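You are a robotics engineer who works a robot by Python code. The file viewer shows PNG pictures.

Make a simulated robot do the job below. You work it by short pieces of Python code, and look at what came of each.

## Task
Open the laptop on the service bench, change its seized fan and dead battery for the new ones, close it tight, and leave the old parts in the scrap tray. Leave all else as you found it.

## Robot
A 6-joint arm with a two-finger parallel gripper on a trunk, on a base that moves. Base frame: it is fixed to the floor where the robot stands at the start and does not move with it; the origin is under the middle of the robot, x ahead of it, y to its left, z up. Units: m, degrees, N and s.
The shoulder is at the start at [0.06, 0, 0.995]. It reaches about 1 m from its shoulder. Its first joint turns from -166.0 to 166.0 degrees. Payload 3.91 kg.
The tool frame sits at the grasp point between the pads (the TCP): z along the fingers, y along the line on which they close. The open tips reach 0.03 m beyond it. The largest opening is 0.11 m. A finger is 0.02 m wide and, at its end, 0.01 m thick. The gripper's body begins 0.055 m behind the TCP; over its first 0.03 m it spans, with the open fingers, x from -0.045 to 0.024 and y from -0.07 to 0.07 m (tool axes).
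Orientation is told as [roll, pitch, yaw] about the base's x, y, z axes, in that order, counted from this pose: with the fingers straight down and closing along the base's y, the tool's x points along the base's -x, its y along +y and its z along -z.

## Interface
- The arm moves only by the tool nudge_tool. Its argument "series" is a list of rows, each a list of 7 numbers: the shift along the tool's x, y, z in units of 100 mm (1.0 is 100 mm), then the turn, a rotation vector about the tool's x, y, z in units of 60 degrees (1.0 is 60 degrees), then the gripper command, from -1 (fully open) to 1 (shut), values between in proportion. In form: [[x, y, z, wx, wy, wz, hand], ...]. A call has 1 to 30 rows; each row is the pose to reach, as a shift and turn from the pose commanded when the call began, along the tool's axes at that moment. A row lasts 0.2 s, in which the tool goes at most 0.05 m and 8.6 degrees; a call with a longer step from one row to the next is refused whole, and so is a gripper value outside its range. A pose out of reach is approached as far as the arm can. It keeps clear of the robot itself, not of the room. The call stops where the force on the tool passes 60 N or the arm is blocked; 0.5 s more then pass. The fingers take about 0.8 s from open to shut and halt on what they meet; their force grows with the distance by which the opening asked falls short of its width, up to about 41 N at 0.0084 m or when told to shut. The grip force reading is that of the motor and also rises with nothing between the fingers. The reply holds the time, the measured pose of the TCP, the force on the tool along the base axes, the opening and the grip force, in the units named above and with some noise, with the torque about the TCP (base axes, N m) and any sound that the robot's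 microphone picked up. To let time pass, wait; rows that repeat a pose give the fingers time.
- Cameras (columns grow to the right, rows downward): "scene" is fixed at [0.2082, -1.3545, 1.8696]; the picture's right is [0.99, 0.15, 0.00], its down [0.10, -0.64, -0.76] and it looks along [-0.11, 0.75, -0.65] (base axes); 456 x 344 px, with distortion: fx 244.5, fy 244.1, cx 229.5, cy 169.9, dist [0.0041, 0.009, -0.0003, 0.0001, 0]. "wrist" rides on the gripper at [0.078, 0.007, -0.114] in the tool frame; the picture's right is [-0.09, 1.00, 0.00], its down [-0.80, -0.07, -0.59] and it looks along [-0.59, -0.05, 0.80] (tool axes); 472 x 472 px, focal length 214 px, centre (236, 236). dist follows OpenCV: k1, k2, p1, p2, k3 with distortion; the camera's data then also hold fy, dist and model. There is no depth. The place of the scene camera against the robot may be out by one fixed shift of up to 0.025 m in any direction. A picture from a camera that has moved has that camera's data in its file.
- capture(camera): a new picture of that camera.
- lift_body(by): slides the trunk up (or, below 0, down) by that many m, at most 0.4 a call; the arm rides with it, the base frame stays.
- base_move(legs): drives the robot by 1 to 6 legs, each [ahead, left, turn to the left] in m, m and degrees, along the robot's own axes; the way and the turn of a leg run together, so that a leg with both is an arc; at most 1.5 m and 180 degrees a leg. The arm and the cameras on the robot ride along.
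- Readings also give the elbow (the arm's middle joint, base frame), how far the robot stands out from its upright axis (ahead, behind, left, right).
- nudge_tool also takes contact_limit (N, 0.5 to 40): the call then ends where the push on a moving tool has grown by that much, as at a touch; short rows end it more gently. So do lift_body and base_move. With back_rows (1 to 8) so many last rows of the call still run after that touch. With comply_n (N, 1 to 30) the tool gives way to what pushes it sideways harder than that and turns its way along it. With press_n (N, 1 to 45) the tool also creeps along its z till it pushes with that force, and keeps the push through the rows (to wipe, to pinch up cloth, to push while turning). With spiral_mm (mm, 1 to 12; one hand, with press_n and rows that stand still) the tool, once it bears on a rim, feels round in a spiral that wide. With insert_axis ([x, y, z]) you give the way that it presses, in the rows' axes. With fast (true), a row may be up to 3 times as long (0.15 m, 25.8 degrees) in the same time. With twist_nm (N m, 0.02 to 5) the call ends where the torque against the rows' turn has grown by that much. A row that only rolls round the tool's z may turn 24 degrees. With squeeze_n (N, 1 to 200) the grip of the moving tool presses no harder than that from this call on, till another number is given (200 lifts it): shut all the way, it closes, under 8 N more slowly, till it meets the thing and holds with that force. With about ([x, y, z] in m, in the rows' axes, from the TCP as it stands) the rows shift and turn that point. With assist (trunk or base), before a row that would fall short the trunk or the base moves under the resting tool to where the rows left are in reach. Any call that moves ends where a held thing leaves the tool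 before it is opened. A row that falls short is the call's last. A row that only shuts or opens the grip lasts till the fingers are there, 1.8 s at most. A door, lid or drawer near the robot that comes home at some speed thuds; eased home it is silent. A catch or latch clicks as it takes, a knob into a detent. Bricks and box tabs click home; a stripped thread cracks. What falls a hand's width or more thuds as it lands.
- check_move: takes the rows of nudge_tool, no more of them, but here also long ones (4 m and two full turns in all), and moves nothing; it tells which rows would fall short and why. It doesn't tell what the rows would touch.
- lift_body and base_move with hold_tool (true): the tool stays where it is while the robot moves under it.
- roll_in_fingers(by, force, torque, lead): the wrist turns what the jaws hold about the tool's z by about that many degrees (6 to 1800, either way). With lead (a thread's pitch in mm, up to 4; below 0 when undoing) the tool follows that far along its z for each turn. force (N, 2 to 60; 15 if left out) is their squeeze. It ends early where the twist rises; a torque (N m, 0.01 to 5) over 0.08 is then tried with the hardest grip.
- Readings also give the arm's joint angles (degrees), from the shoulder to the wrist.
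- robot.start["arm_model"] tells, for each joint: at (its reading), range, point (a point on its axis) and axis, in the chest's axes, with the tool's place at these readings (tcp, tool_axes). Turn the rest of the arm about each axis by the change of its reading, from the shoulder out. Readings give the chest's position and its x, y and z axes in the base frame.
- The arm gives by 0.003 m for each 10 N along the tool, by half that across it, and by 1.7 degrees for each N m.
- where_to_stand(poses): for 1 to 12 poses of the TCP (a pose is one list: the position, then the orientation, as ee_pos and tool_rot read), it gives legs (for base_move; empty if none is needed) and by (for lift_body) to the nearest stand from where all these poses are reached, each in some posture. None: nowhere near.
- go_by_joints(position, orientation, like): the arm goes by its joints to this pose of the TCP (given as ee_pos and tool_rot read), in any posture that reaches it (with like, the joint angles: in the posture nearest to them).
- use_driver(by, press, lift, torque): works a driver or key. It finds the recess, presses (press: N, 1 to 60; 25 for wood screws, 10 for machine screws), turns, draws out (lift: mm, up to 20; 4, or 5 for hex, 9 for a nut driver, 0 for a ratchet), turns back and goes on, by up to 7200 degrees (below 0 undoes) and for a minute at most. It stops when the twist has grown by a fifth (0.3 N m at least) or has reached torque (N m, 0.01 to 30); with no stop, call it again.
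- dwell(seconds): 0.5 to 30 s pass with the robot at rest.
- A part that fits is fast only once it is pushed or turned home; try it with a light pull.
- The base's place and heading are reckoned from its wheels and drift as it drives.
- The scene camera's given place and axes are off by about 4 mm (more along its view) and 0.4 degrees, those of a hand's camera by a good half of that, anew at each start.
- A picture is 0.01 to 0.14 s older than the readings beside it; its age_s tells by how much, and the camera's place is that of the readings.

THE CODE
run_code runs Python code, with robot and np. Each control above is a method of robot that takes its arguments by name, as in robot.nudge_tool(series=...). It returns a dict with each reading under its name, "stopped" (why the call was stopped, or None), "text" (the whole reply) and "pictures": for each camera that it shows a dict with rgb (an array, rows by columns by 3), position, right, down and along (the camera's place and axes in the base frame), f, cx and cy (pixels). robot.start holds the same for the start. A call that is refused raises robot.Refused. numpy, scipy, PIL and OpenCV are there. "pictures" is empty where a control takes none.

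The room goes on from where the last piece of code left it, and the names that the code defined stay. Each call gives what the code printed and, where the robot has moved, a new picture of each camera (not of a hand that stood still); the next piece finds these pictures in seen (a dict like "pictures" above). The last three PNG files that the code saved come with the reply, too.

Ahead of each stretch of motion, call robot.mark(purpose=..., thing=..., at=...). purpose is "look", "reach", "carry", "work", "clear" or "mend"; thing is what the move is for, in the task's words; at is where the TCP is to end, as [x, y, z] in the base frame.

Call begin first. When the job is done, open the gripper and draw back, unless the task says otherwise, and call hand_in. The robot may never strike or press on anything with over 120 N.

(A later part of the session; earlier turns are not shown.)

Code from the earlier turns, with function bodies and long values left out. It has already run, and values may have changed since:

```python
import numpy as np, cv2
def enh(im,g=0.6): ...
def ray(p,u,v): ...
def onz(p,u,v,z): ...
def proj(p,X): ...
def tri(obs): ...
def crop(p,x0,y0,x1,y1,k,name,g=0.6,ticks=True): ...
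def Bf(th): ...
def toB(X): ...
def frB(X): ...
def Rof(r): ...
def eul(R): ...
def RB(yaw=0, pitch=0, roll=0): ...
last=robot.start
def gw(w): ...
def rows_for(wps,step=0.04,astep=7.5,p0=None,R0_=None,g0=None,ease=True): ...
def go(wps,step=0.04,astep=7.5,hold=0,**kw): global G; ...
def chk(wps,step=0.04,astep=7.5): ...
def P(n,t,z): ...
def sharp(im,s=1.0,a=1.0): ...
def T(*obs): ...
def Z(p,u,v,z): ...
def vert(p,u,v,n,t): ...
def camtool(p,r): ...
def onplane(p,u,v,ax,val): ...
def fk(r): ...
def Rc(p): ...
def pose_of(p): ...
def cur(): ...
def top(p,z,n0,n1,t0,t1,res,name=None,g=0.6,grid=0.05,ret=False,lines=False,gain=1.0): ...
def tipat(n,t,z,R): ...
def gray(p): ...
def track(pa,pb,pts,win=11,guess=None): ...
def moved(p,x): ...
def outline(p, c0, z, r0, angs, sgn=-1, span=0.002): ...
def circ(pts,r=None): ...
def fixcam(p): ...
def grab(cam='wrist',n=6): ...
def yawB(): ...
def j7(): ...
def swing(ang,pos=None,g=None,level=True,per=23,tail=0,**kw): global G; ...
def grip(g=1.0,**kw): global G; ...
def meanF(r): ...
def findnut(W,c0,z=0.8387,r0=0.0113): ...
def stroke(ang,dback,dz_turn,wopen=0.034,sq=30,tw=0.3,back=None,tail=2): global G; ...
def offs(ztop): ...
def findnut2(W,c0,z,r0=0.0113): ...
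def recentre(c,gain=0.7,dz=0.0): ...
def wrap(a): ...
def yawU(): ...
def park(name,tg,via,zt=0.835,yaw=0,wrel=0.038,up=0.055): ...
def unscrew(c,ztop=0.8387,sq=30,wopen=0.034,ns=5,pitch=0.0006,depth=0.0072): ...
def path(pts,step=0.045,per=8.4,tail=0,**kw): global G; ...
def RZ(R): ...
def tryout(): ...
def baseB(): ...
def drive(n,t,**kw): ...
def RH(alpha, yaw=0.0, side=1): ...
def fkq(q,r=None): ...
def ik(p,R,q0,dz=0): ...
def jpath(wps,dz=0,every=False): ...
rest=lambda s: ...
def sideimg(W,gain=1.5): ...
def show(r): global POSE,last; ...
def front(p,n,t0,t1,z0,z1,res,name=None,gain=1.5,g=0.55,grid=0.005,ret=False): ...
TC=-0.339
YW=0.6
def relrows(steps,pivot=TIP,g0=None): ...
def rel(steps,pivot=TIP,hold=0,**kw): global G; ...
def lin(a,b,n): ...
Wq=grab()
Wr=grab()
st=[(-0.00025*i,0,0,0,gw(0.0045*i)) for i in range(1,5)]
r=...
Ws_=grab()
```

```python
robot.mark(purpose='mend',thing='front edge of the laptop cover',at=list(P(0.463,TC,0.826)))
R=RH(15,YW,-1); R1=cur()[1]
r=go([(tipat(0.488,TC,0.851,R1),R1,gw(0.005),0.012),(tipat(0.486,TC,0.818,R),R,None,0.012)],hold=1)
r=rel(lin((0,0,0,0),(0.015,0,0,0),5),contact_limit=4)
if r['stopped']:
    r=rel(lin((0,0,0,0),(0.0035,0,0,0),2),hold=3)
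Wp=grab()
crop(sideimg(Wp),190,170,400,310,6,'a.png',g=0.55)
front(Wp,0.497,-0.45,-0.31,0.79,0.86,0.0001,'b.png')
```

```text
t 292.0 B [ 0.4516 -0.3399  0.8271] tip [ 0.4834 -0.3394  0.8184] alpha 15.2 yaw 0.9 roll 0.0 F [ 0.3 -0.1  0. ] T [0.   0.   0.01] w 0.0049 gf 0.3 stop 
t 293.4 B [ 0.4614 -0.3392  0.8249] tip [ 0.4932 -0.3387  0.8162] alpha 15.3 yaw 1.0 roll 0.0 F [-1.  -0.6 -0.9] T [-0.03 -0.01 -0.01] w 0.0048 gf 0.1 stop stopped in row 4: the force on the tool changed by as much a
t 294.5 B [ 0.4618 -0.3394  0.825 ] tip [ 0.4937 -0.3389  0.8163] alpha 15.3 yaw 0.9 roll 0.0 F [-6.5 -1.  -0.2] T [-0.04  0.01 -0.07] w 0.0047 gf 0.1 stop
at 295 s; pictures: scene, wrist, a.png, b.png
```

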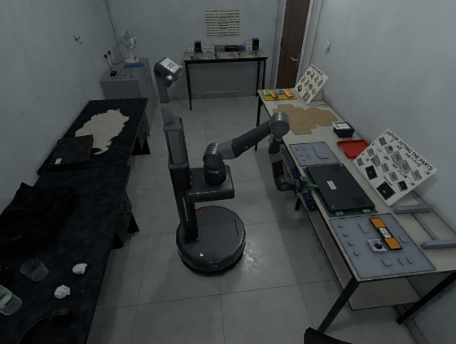

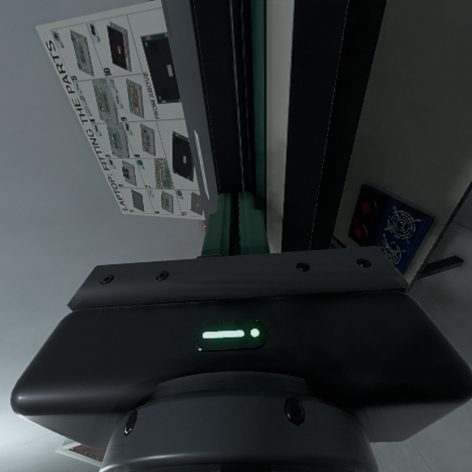

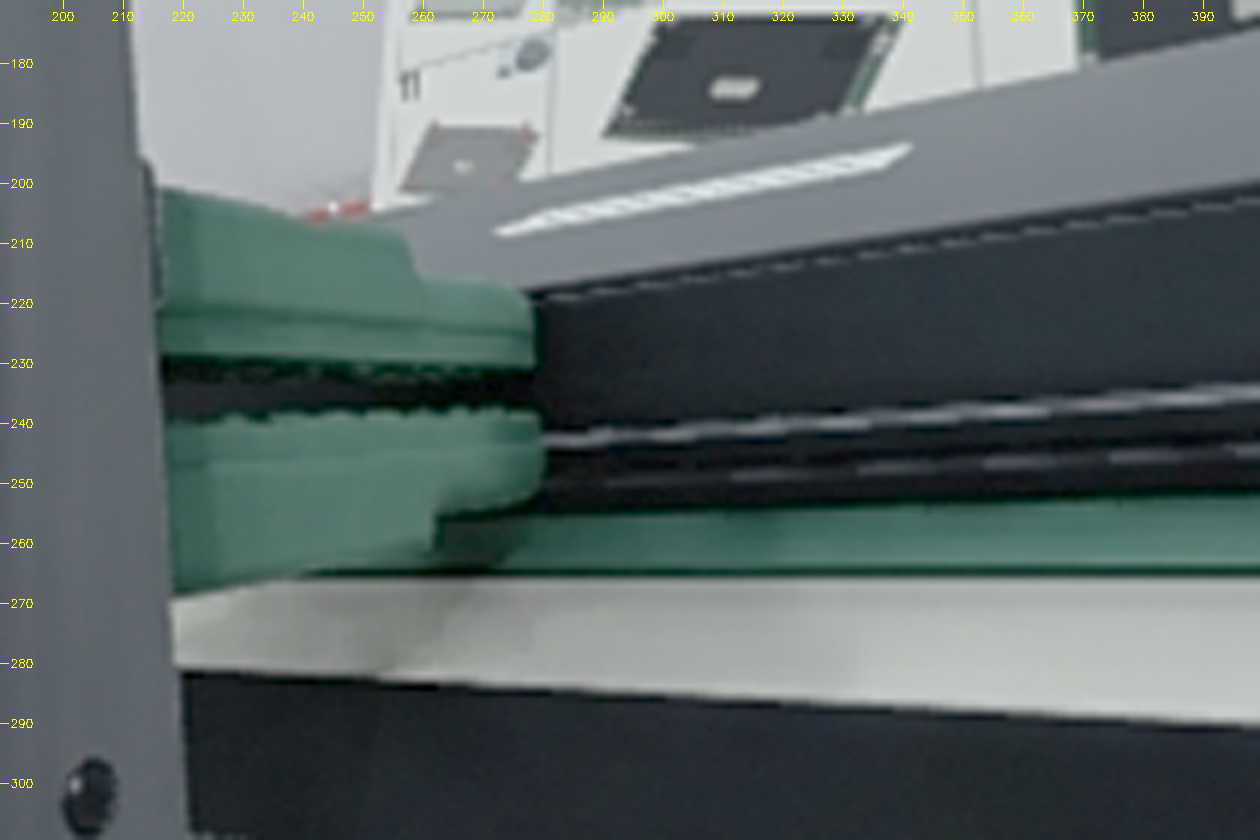

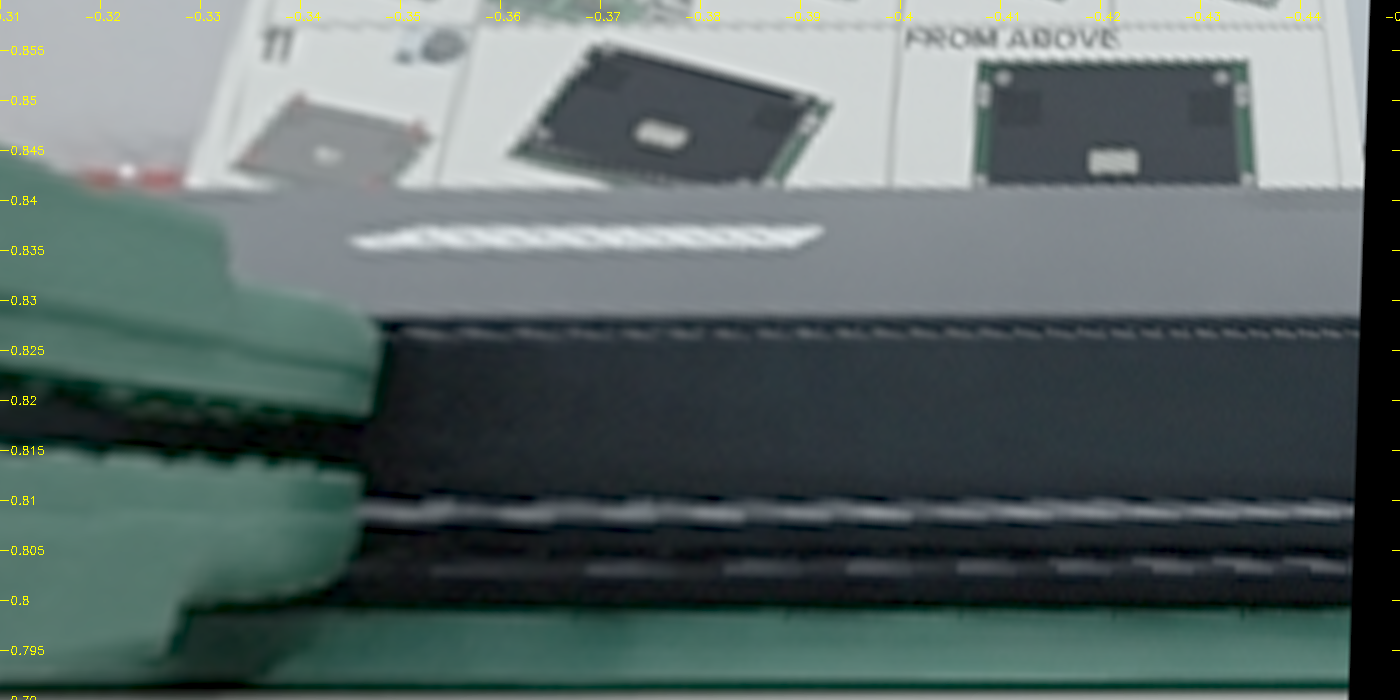

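```python
robot.mark(purpose='work',thing='front edge of the laptop cover',at=list(P(0.468,TC,0.85)))
r=rel([(0.0012,0,0,0)]+lin((0.0012,0,0,0),(0.0027,0,0.027,2.0),10),hold=3)
Wq=grab(n=3)
front(Wq,0.497,-0.45,-0.31,0.80,0.87,0.0001,'a.png')
if meanF(r)[0]<-6:
    r=rel([(0,0,0,0,gw(w)) for w in (0.009,0.013,0.017)],hold=3)
Wr=grab(n=3)
front(Wr,0.497,-0.45,-0.31,0.80,0.87,0.0001,'b.png')
```

```text
t 297.4 B [ 0.4631 -0.3396  0.8537] tip [ 0.4947 -0.3391  0.8441] alpha 16.9 yaw 0.9 roll -0.0 F [-9.6  2.3 -0.8] T [-0.02 -0.02  0.06] w 0.0043 gf 0.0 stop 
t 300.3 B [ 0.463  -0.3411  0.8527] tip [ 0.4945 -0.3407  0.843 ] alpha 17.0 yaw 0.8 roll -0.2 F [-0.1 -0.1  0.3] T [-0.02 -0.02  0.01] w 0.0176 gf 0.1 stop
at 300 s; pictures: scene, wrist, a.png, b.png
```

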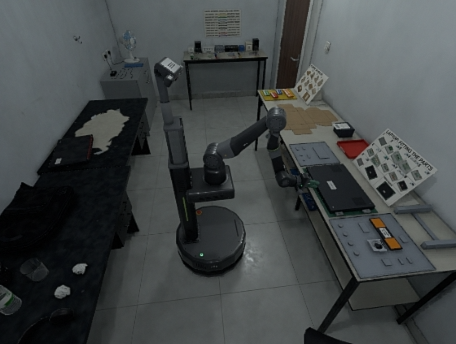

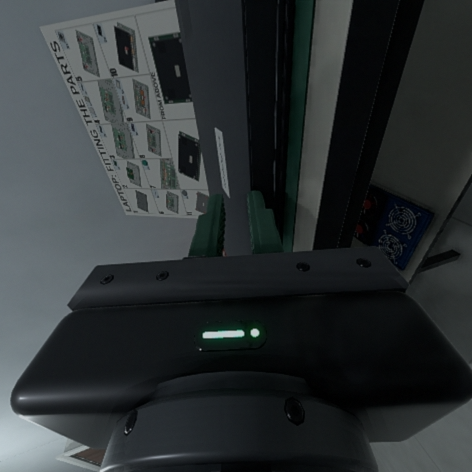

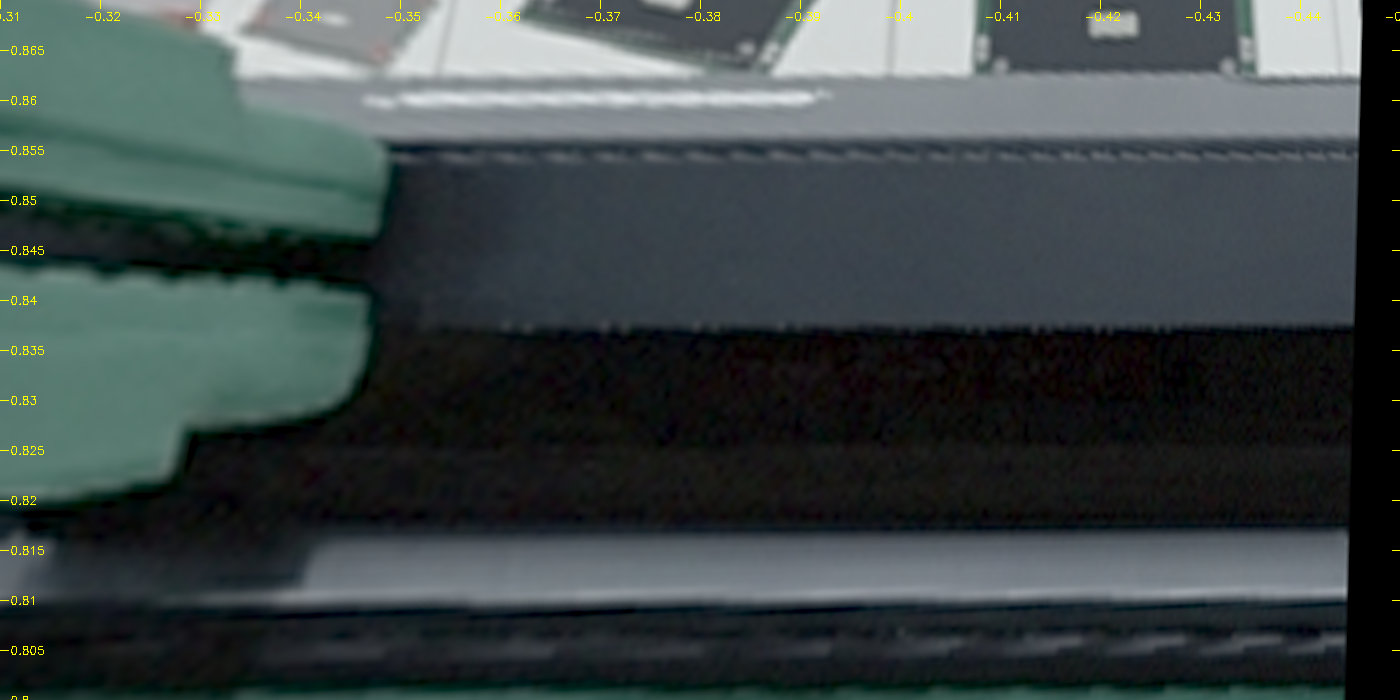

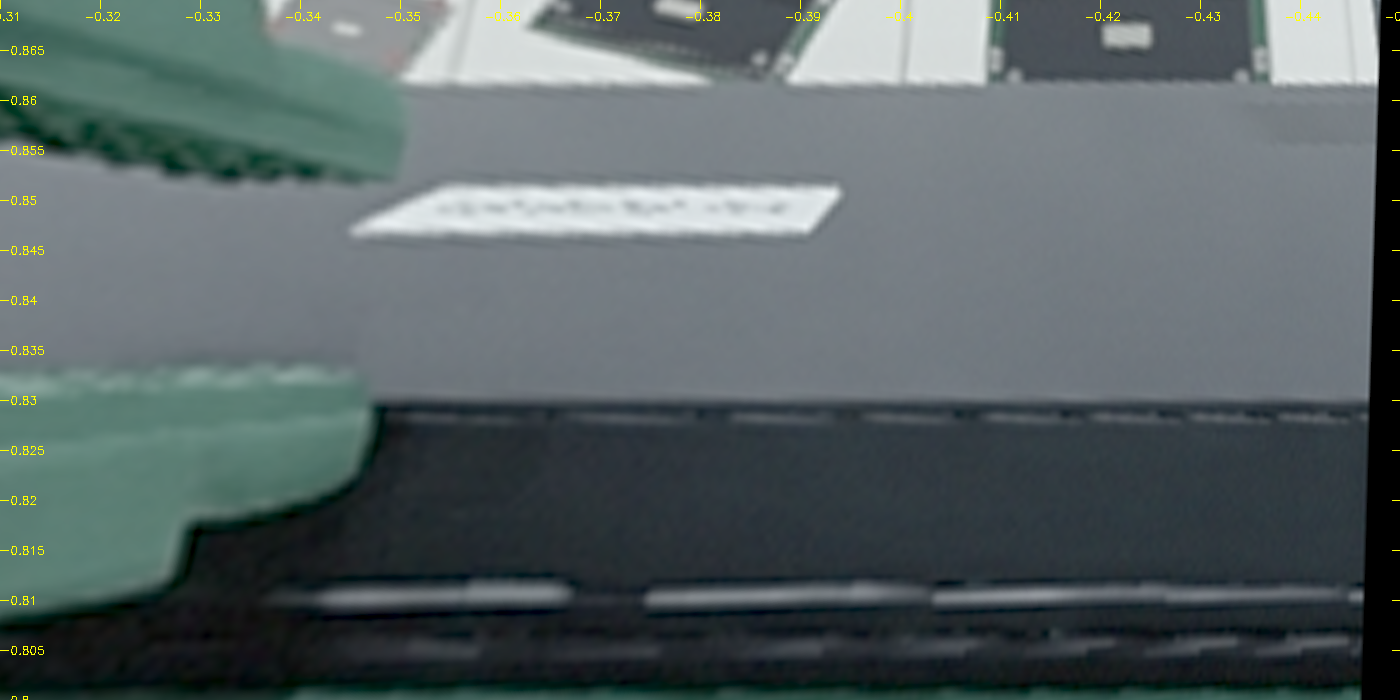

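```python
print(last['text'])
a=sideimg(Wq,2.0)[200:440,200:472]; b=sideimg(Wr,2.0)[200:440,200:472]
im=np.stack([a.mean(2),b.mean(2),b.mean(2)],-1)
crop(im,0,0,272,240,5,'a.png',g=0.55,ticks=False)
for W in (Wq,Wr):
    g=gray(W)
    for row in (40,120):
        pr=g[row-2:row+3].mean(0); d=np.gradient(pr); out=[]
        for i in range(285,420):
            if abs(d[i])>6 and abs(d[i])>=abs(d[i-1]) and abs(d[i])>abs(d[i+1]):
                out.append(round(i+0.5*(abs(d[i-1])-abs(d[i+1]))/(abs(d[i-1])-2*abs(d[i])+abs(d[i+1])),2))
        print(row,out)
```

```text
time_s: 300.3
ee_pos: [0.5399, -0.2032, 0.8547]
tool_rot: [-73.0, -0.1, 106.5]
contact_force: [-0.9, 0.3, -0.4]
mean force: [-0.03, -0.09, 0.27]
ft_torque: [-0.01, -0.02, 0.01]
grip_width: 0.0176
gripper_force: 0.1
joint angles: [17.6, 57.8, 0.0, 104.4, -19.2, -56.1, -83.9]
elbow: [0.2655, -0.1949, 1.2654]
joints allow a turn about the tool's z of: [250.0, -80.0]
trunk travel left (down, up): [-0.41, 0.13]
robot x, y, heading: [-0.1289, -0.2174, 17.5]
stands out: [0.674, 0.28, 0.28, 0.291]
chest position: [-0.1251, -0.2164, 0.9937]
chest axes: [[0.953, 0.3029, -0.0014], [-0.3029, 0.953, 0.0007], [0.0015, -0.0002, 1.0]]
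40 [np.float32(295.48), np.float32(311.87), np.float32(314.35), np.float32(349.55), np.float32(390.96), np.float32(393.11), np.float32(414.75)]
120 [np.float32(304.02), np.float32(306.32), np.float32(335.84), np.float32(372.15), np.float32(389.91)]
40 [np.float32(286.09), np.float32(293.04), np.float32(309.22), np.float32(311.77), np.float32(346.13), np.float32(389.84), np.float32(411.9)]
120 [np.float32(288.75), np.float32(302.01), np.float32(304.28), np.float32(333.17), np.float32(387.74)]
at 300 s; pictures: a.png
```

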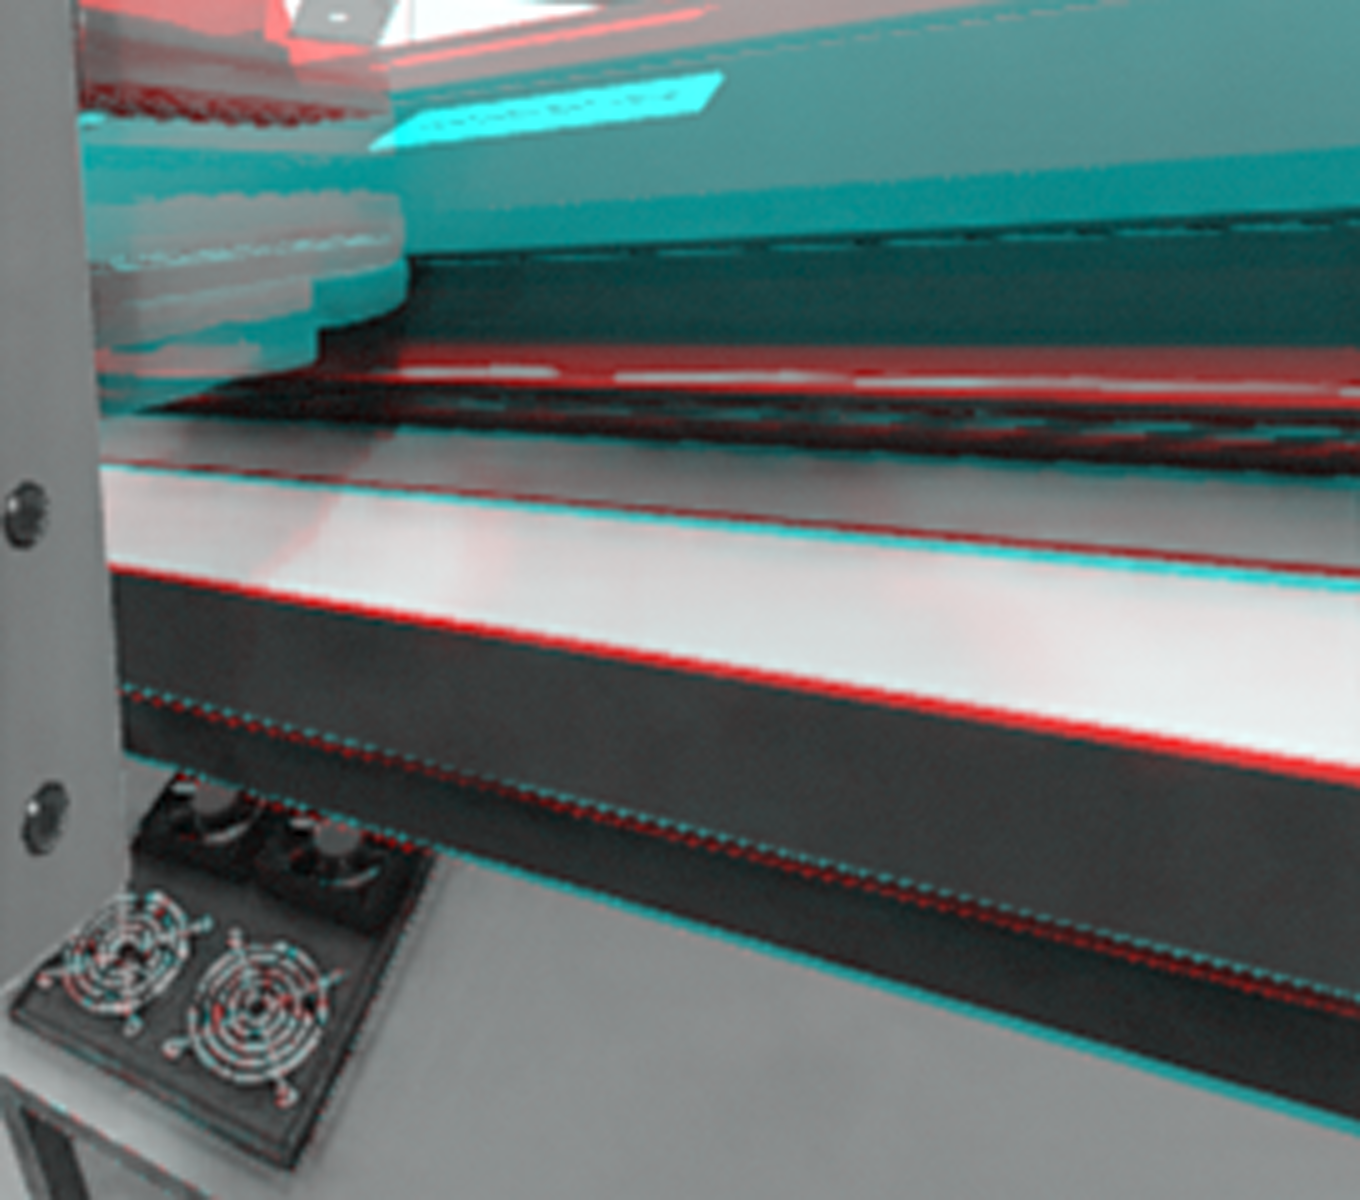

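```python
robot.mark(purpose='mend',thing='front edge of the laptop cover',at=list(P(0.463,TC,0.838)))
R=RH(45,YW,-1); R1=cur()[1]
r=go([(tipat(0.486,TC,0.843,R1),R1,gw(0.0125),0.012),(tipat(0.478,TC,0.8245,RH(35,YW,-1)),RH(35,YW,-1),None,0.012),(tipat(0.478,TC,0.8152,R),R,None,0.006)],hold=2)
Wp=grab()
crop(sideimg(Wp),190,170,400,310,6,'a.png',g=0.55)
front(Wp,0.497,-0.45,-0.31,0.79,0.86,0.0001,'b.png')
```

```text
t 302.2 B [ 0.4601 -0.3383  0.8414] tip [ 0.4834 -0.3381  0.8181] alpha 45.0 yaw 0.4 roll 0.4 F [ 0.1 -0.2  0.2] T [-0.   -0.05  0.03] w 0.0142 gf 0.0 stop
at 302 s; pictures: scene, wrist, a.png, b.png
```

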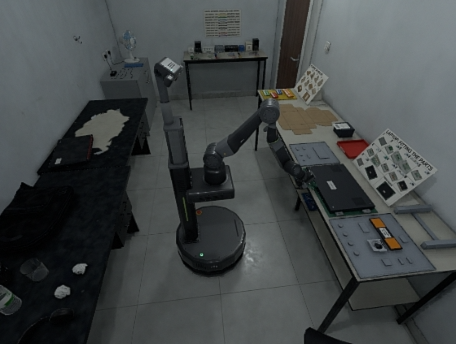

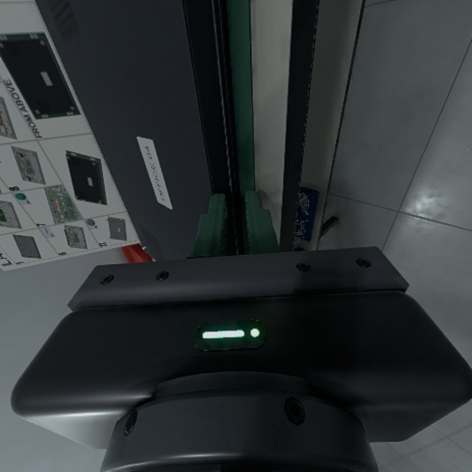

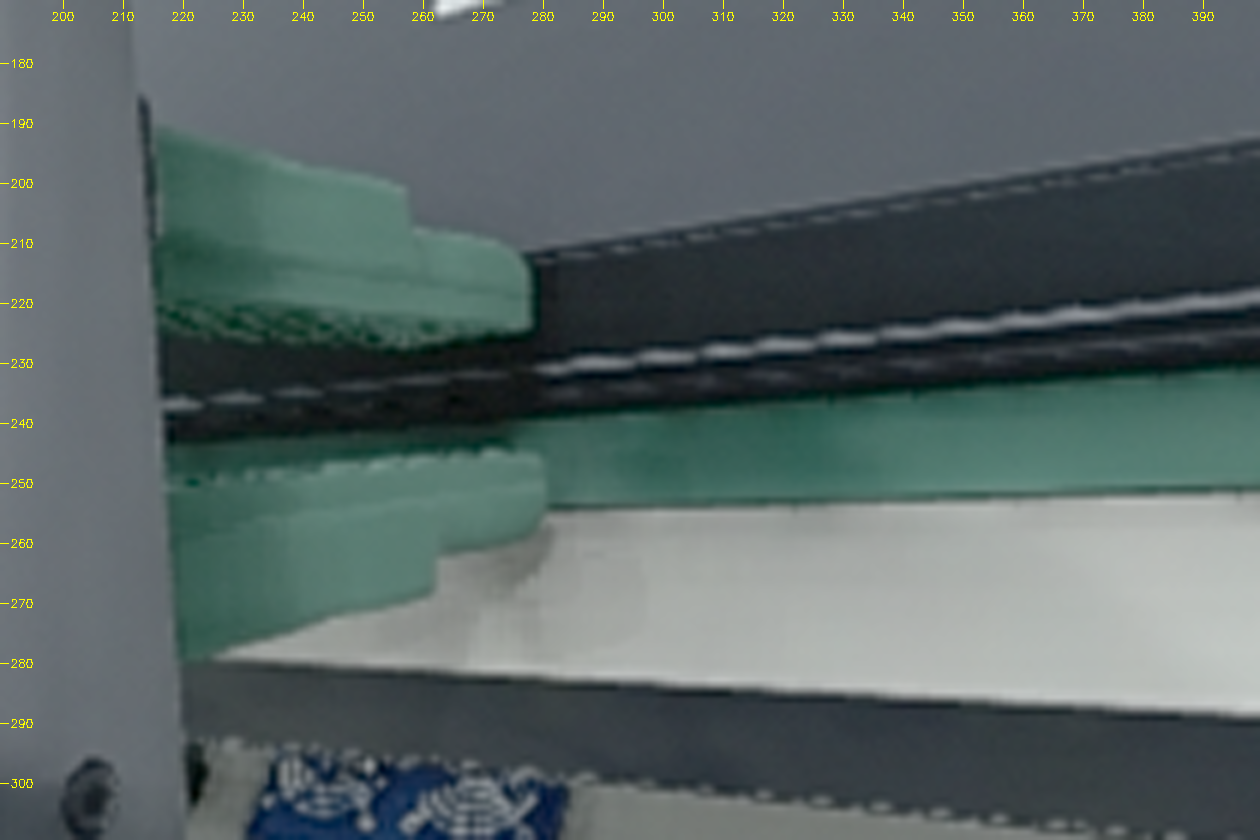

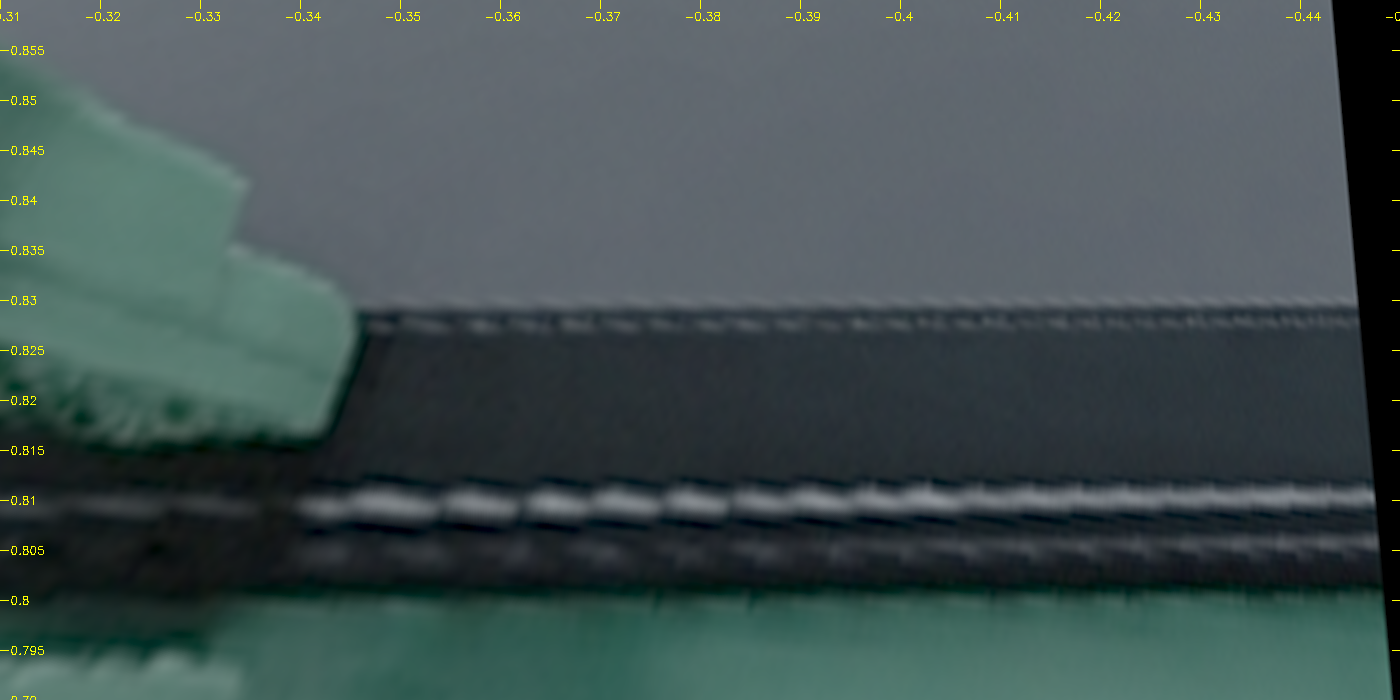

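```python
r=rel([(-0.001,0,-0.002,0),(-0.001,0,-0.0042,0)]+lin((-0.001,0,-0.0042,0),(0.009,0,-0.0042,0),4),contact_limit=4)
if r['stopped']:
    r=rel(lin((0,0,0,0),(0.0032,0,-0.0005,0),2),hold=3)
Wp=grab()
crop(sideimg(Wp),190,170,400,310,6,'a.png',g=0.55)
front(Wp,0.497,-0.45,-0.31,0.79,0.86,0.0001,'b.png')
```

```text
t 303.6 B [ 0.4599 -0.3384  0.8369] tip [ 0.4831 -0.3382  0.8135] alpha 45.3 yaw 0.5 roll 0.2 F [-0.5 -0.2 -0.2] T [-0.02 -0.02  0.02] w 0.0141 gf 0.0 stop stopped in row 5: the force on the tool changed by as much a
t 305.1 B [ 0.4611 -0.3371  0.8379] tip [ 0.4844 -0.3368  0.8145] alpha 45.1 yaw 0.8 roll 0.1 F [-5.1  1.6  0.7] T [-0.01 -0.02  0.05] w 0.0121 gf 0.0 stop
at 305 s; pictures: scene, wrist, a.png, b.png
```

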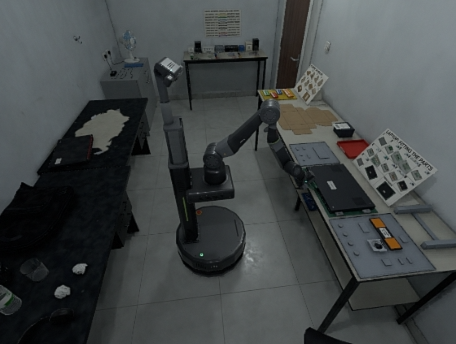

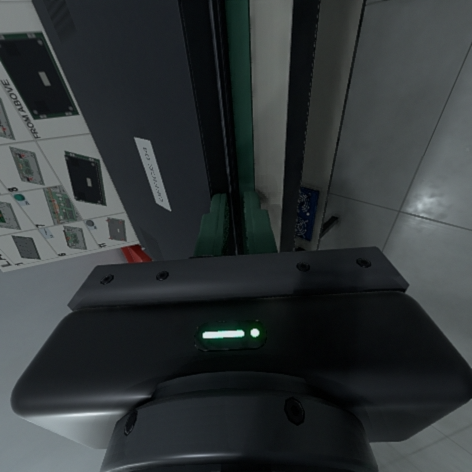

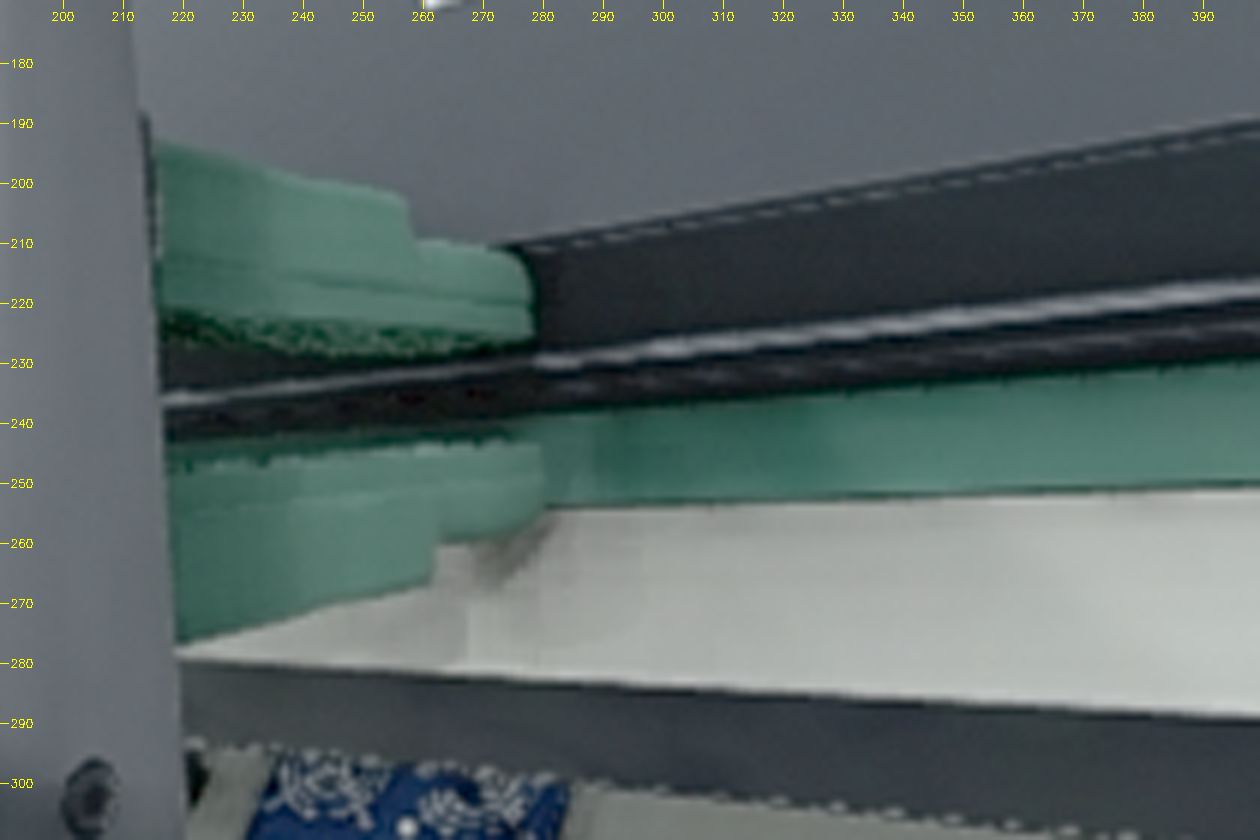

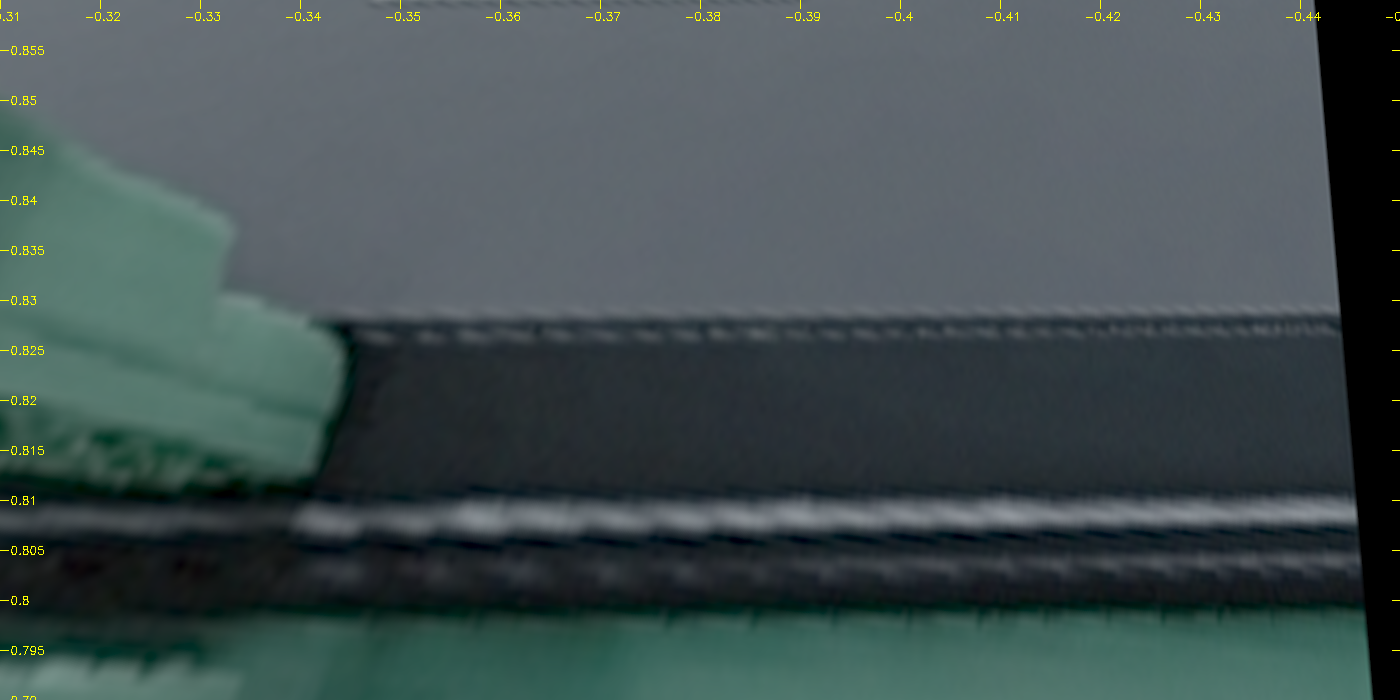

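```python
robot.mark(purpose='work',thing='front edge of the laptop cover',at=list(P(0.47,TC,0.84)))
PO=np.array([0,-0.0145,0.031])
r=rel([(0.0018,0,0,0)]+lin((0.0018,0,0,0),(0.0026,0,0.014,0),5)+lin((0.0026,0,0.014,0),(0.0036,0,0.032,-16),7),pivot=PO,hold=3)
Wq=grab(n=3)
front(Wq,0.497,-0.45,-0.31,0.80,0.875,0.0001,'a.png')
```

```text
t 308.4 B [ 0.4615 -0.3384  0.8587] tip [ 0.4903 -0.3383  0.8426] alpha 29.2 yaw 0.2 roll 0.3 F [-7.5  0.4 -0.2] T [0.01 0.04 0.01] w 0.0118 gf 0.2 stop
at 308 s; pictures: scene, wrist, a.png
```

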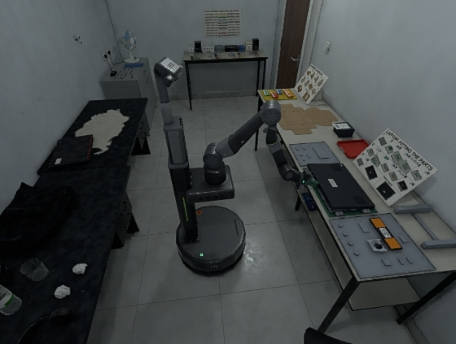

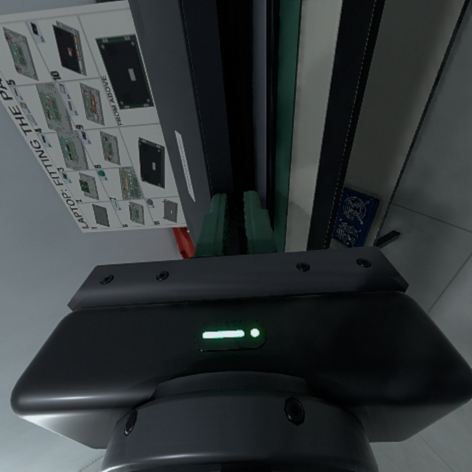

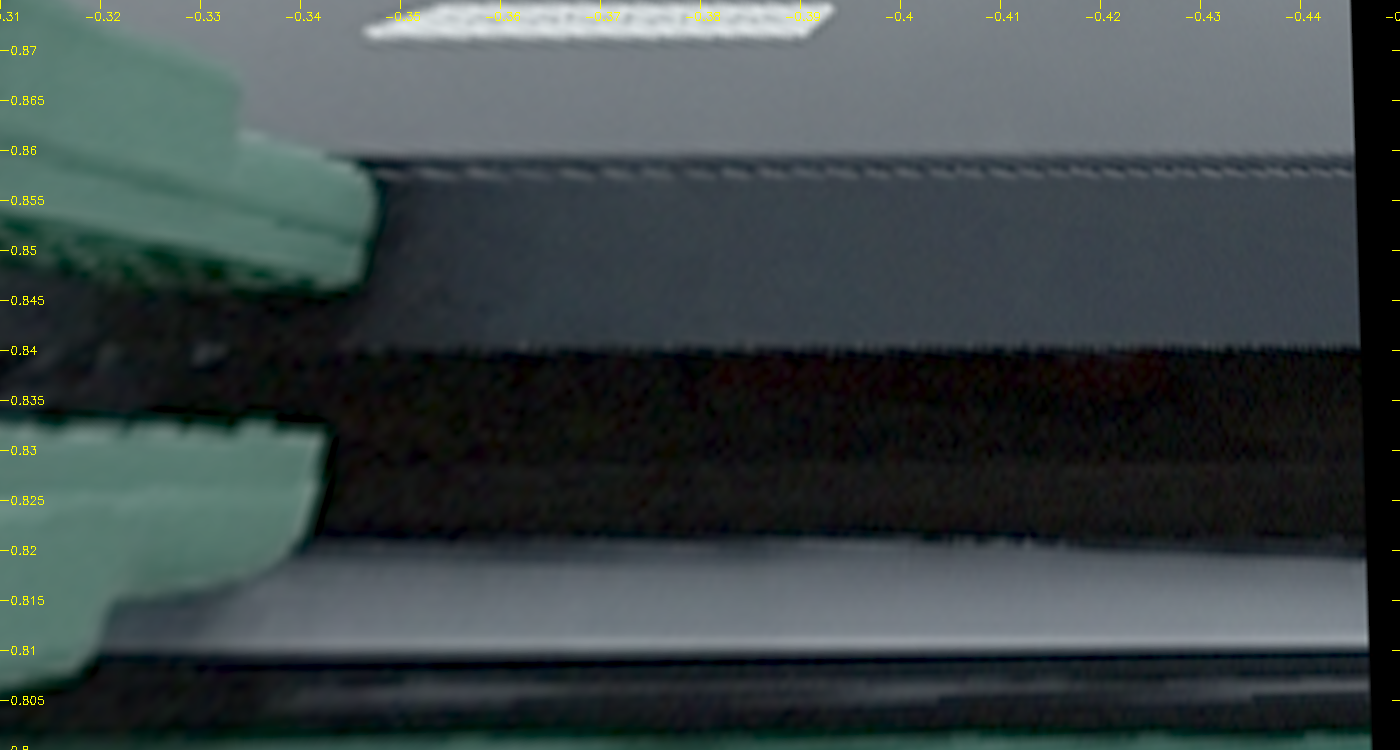

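```python
r=rel(lin((0,0,0,0),(0.001,0,0.002,-22),8),pivot=np.array([0,-0.0135,0.031]),hold=3)
if meanF(r)[0]<-6:
    add=float(np.clip((10+meanF(r)[0])/3.3*0.001,-0.001,0.0012))
    r=rel(lin((0,0,0,0),(add,0,0,-13),5),pivot=np.array([0,-0.007,0.031]),hold=3)
Wr=grab(n=3)
front(Wr,0.497,-0.45,-0.31,0.80,0.875,0.0001,'a.png',gain=2.5)
```

```text
t 310.7 B [ 0.4629 -0.338   0.8453] tip [ 0.4956 -0.3377  0.8412] alpha 7.1 yaw 0.5 roll 0.7 F [-7.  -0.2 -0.6] T [ 0.04 -0.01  0.01] w 0.012 gf 0.0 stop 
t 312.4 B [ 0.4644 -0.3372  0.8391] tip [ 0.4972 -0.3368  0.8426] alpha -6.1 yaw 0.6 roll 0.6 F [-10.9   0.2  -0.8] T [ 0.02 -0.07  0.02] w 0.0126 gf 0.1 stop
at 312 s; pictures: scene, wrist, a.png
```

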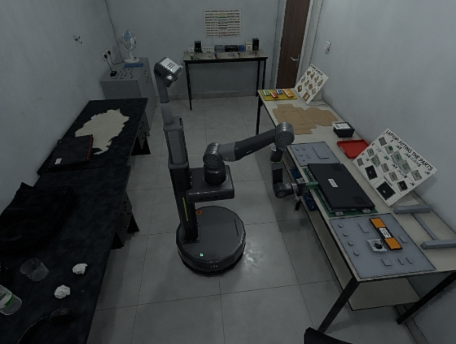

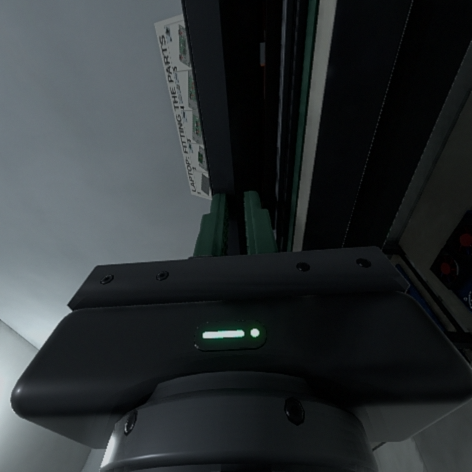

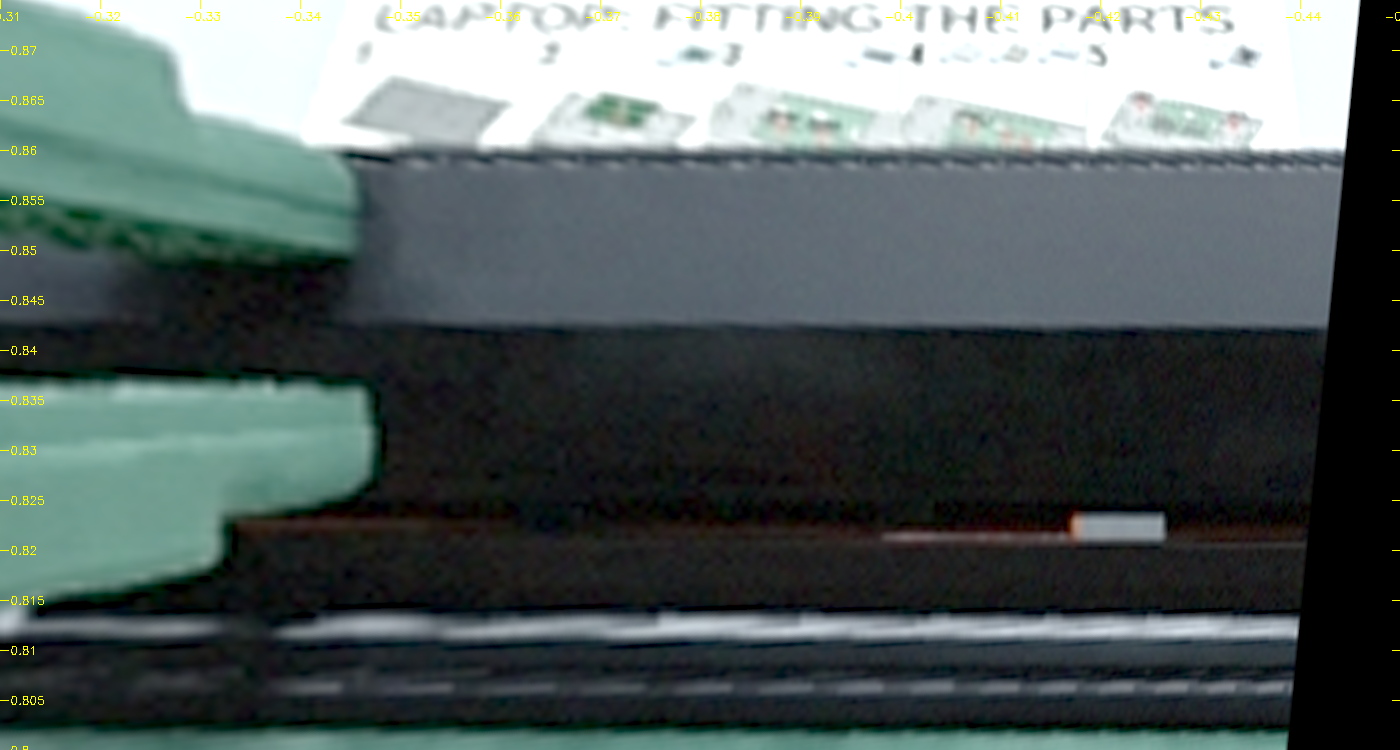

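```python
r=rel(lin((0,0,0,0),(0.0002,0,0.005,-13),5),pivot=np.array([0,-0.0063,0.031]),hold=3)
Wr=grab(n=3); print(last['joint angles'])
front(Wr,0.497,-0.45,-0.31,0.80,0.875,0.0001,'a.png',gain=2.5)
```

```text
t 314.1 B [ 0.468  -0.3386  0.8373] tip [ 0.4992 -0.3383  0.8481] alpha -19.0 yaw 0.5 roll 0.8 F [-9.6 -1.4 -1. ] T [-0.03 -0.18  0.02] w 0.0125 gf 0.8 stop 
[16.6, 77.8, 0.0, 94.3, -14.7, -101.4, -88.7]
at 314 s; pictures: scene, wrist, a.png
```

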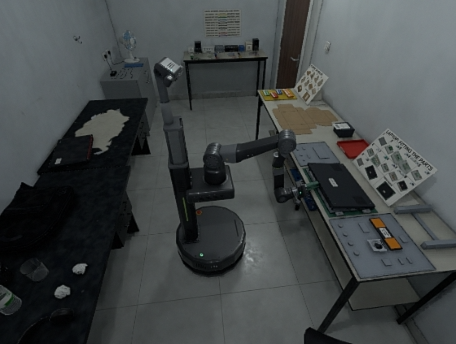

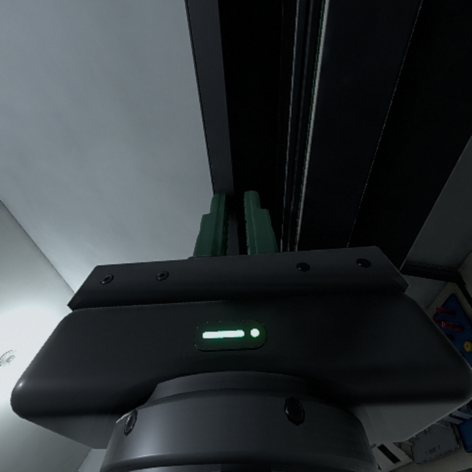

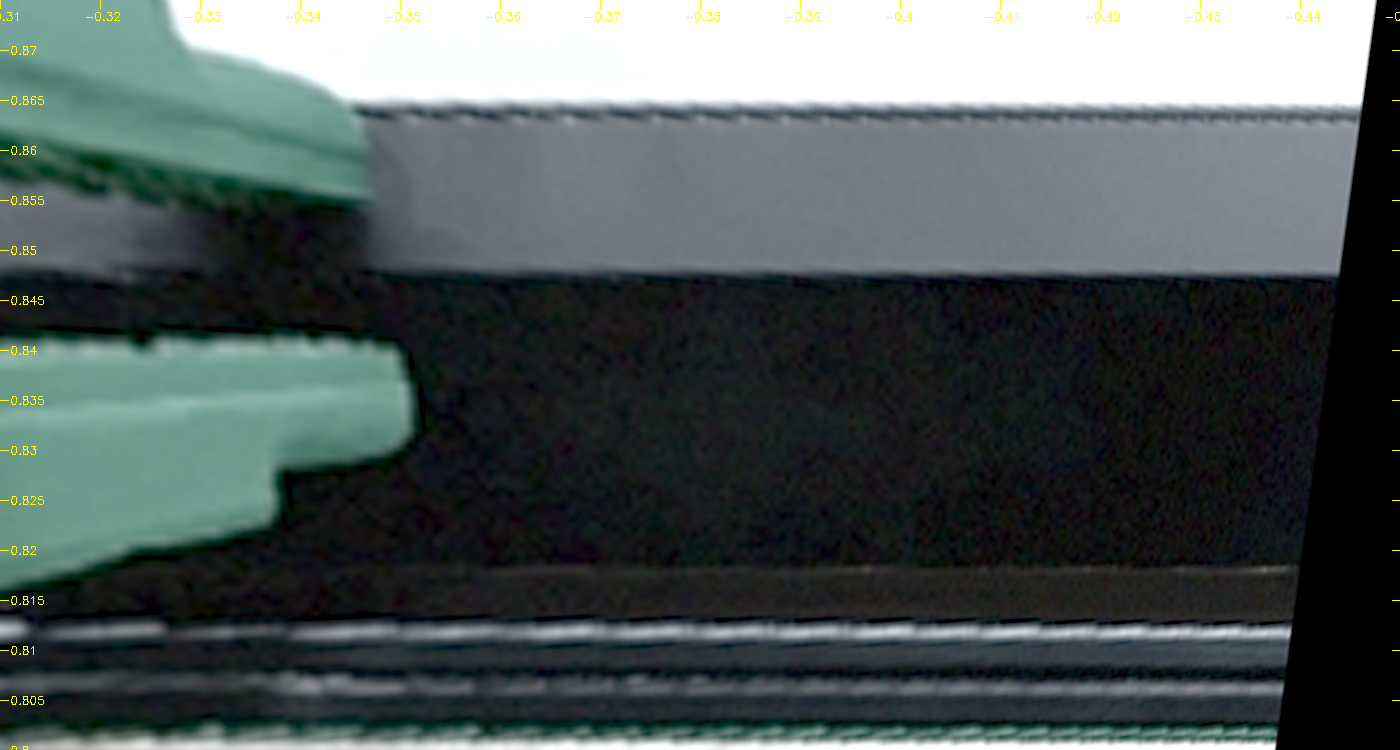

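```python
r=rel(lin((0,0,0,0),(-0.0026,0,0.005,0),6),hold=3)
Wr=grab(n=3)
front(Wr,0.497,-0.45,-0.31,0.80,0.875,0.0001,'a.png',gain=2.5)
```

```text
t 316.0 B [ 0.4683 -0.3377  0.8407] tip [ 0.4995 -0.3373  0.8513] alpha -18.7 yaw 0.6 roll 0.8 F [-3.3 -0.9 -0.7] T [-0.01  0.    0.03] w 0.0123 gf 0.1 stop
at 316 s; pictures: scene, wrist, a.png
```

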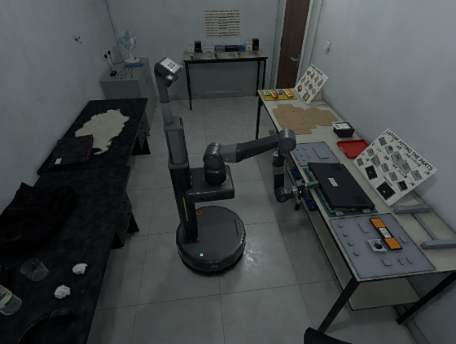

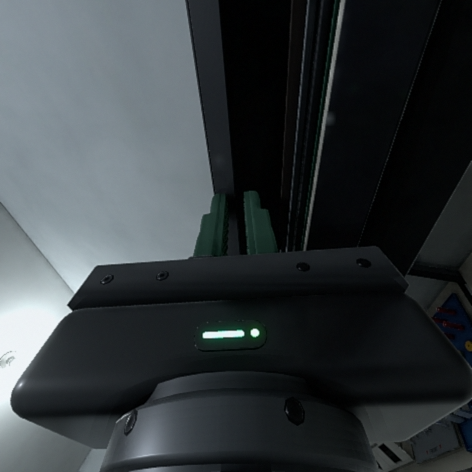

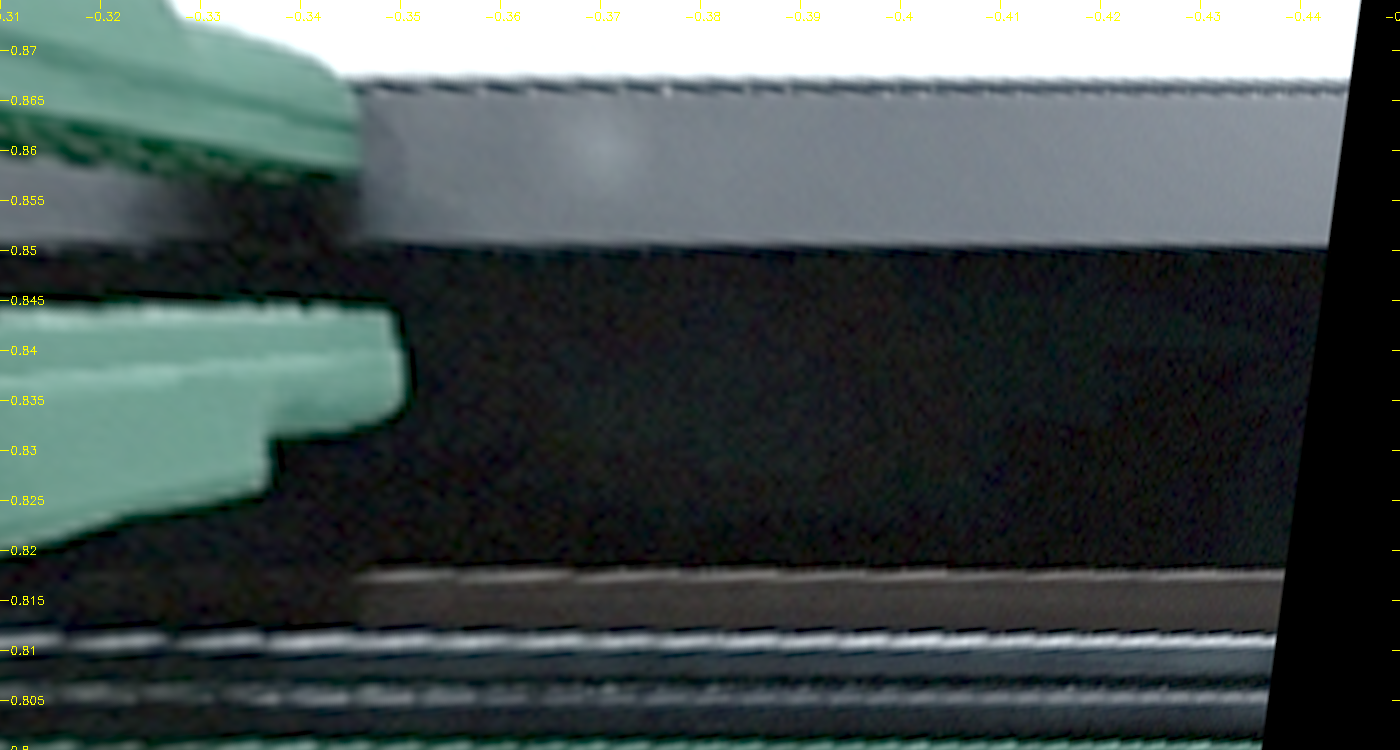

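```python
r=rel(lin((0,0,0,0),(-0.0013,0,0.002,0),4),hold=3)
Wr=grab(n=3)
front(Wr,0.497,-0.45,-0.31,0.80,0.875,0.0001,'a.png',gain=2.5)
```

```text
t 317.5 B [ 0.4666 -0.3384  0.8447] tip [ 0.4979 -0.3381  0.8553] alpha -18.7 yaw 0.5 roll 0.7 F [ 0.6  0.1 -1.1] T [ 0.02  0.06 -0.01] w 0.0124 gf 0.3 stop
at 318 s; pictures: scene, wrist, a.png
```

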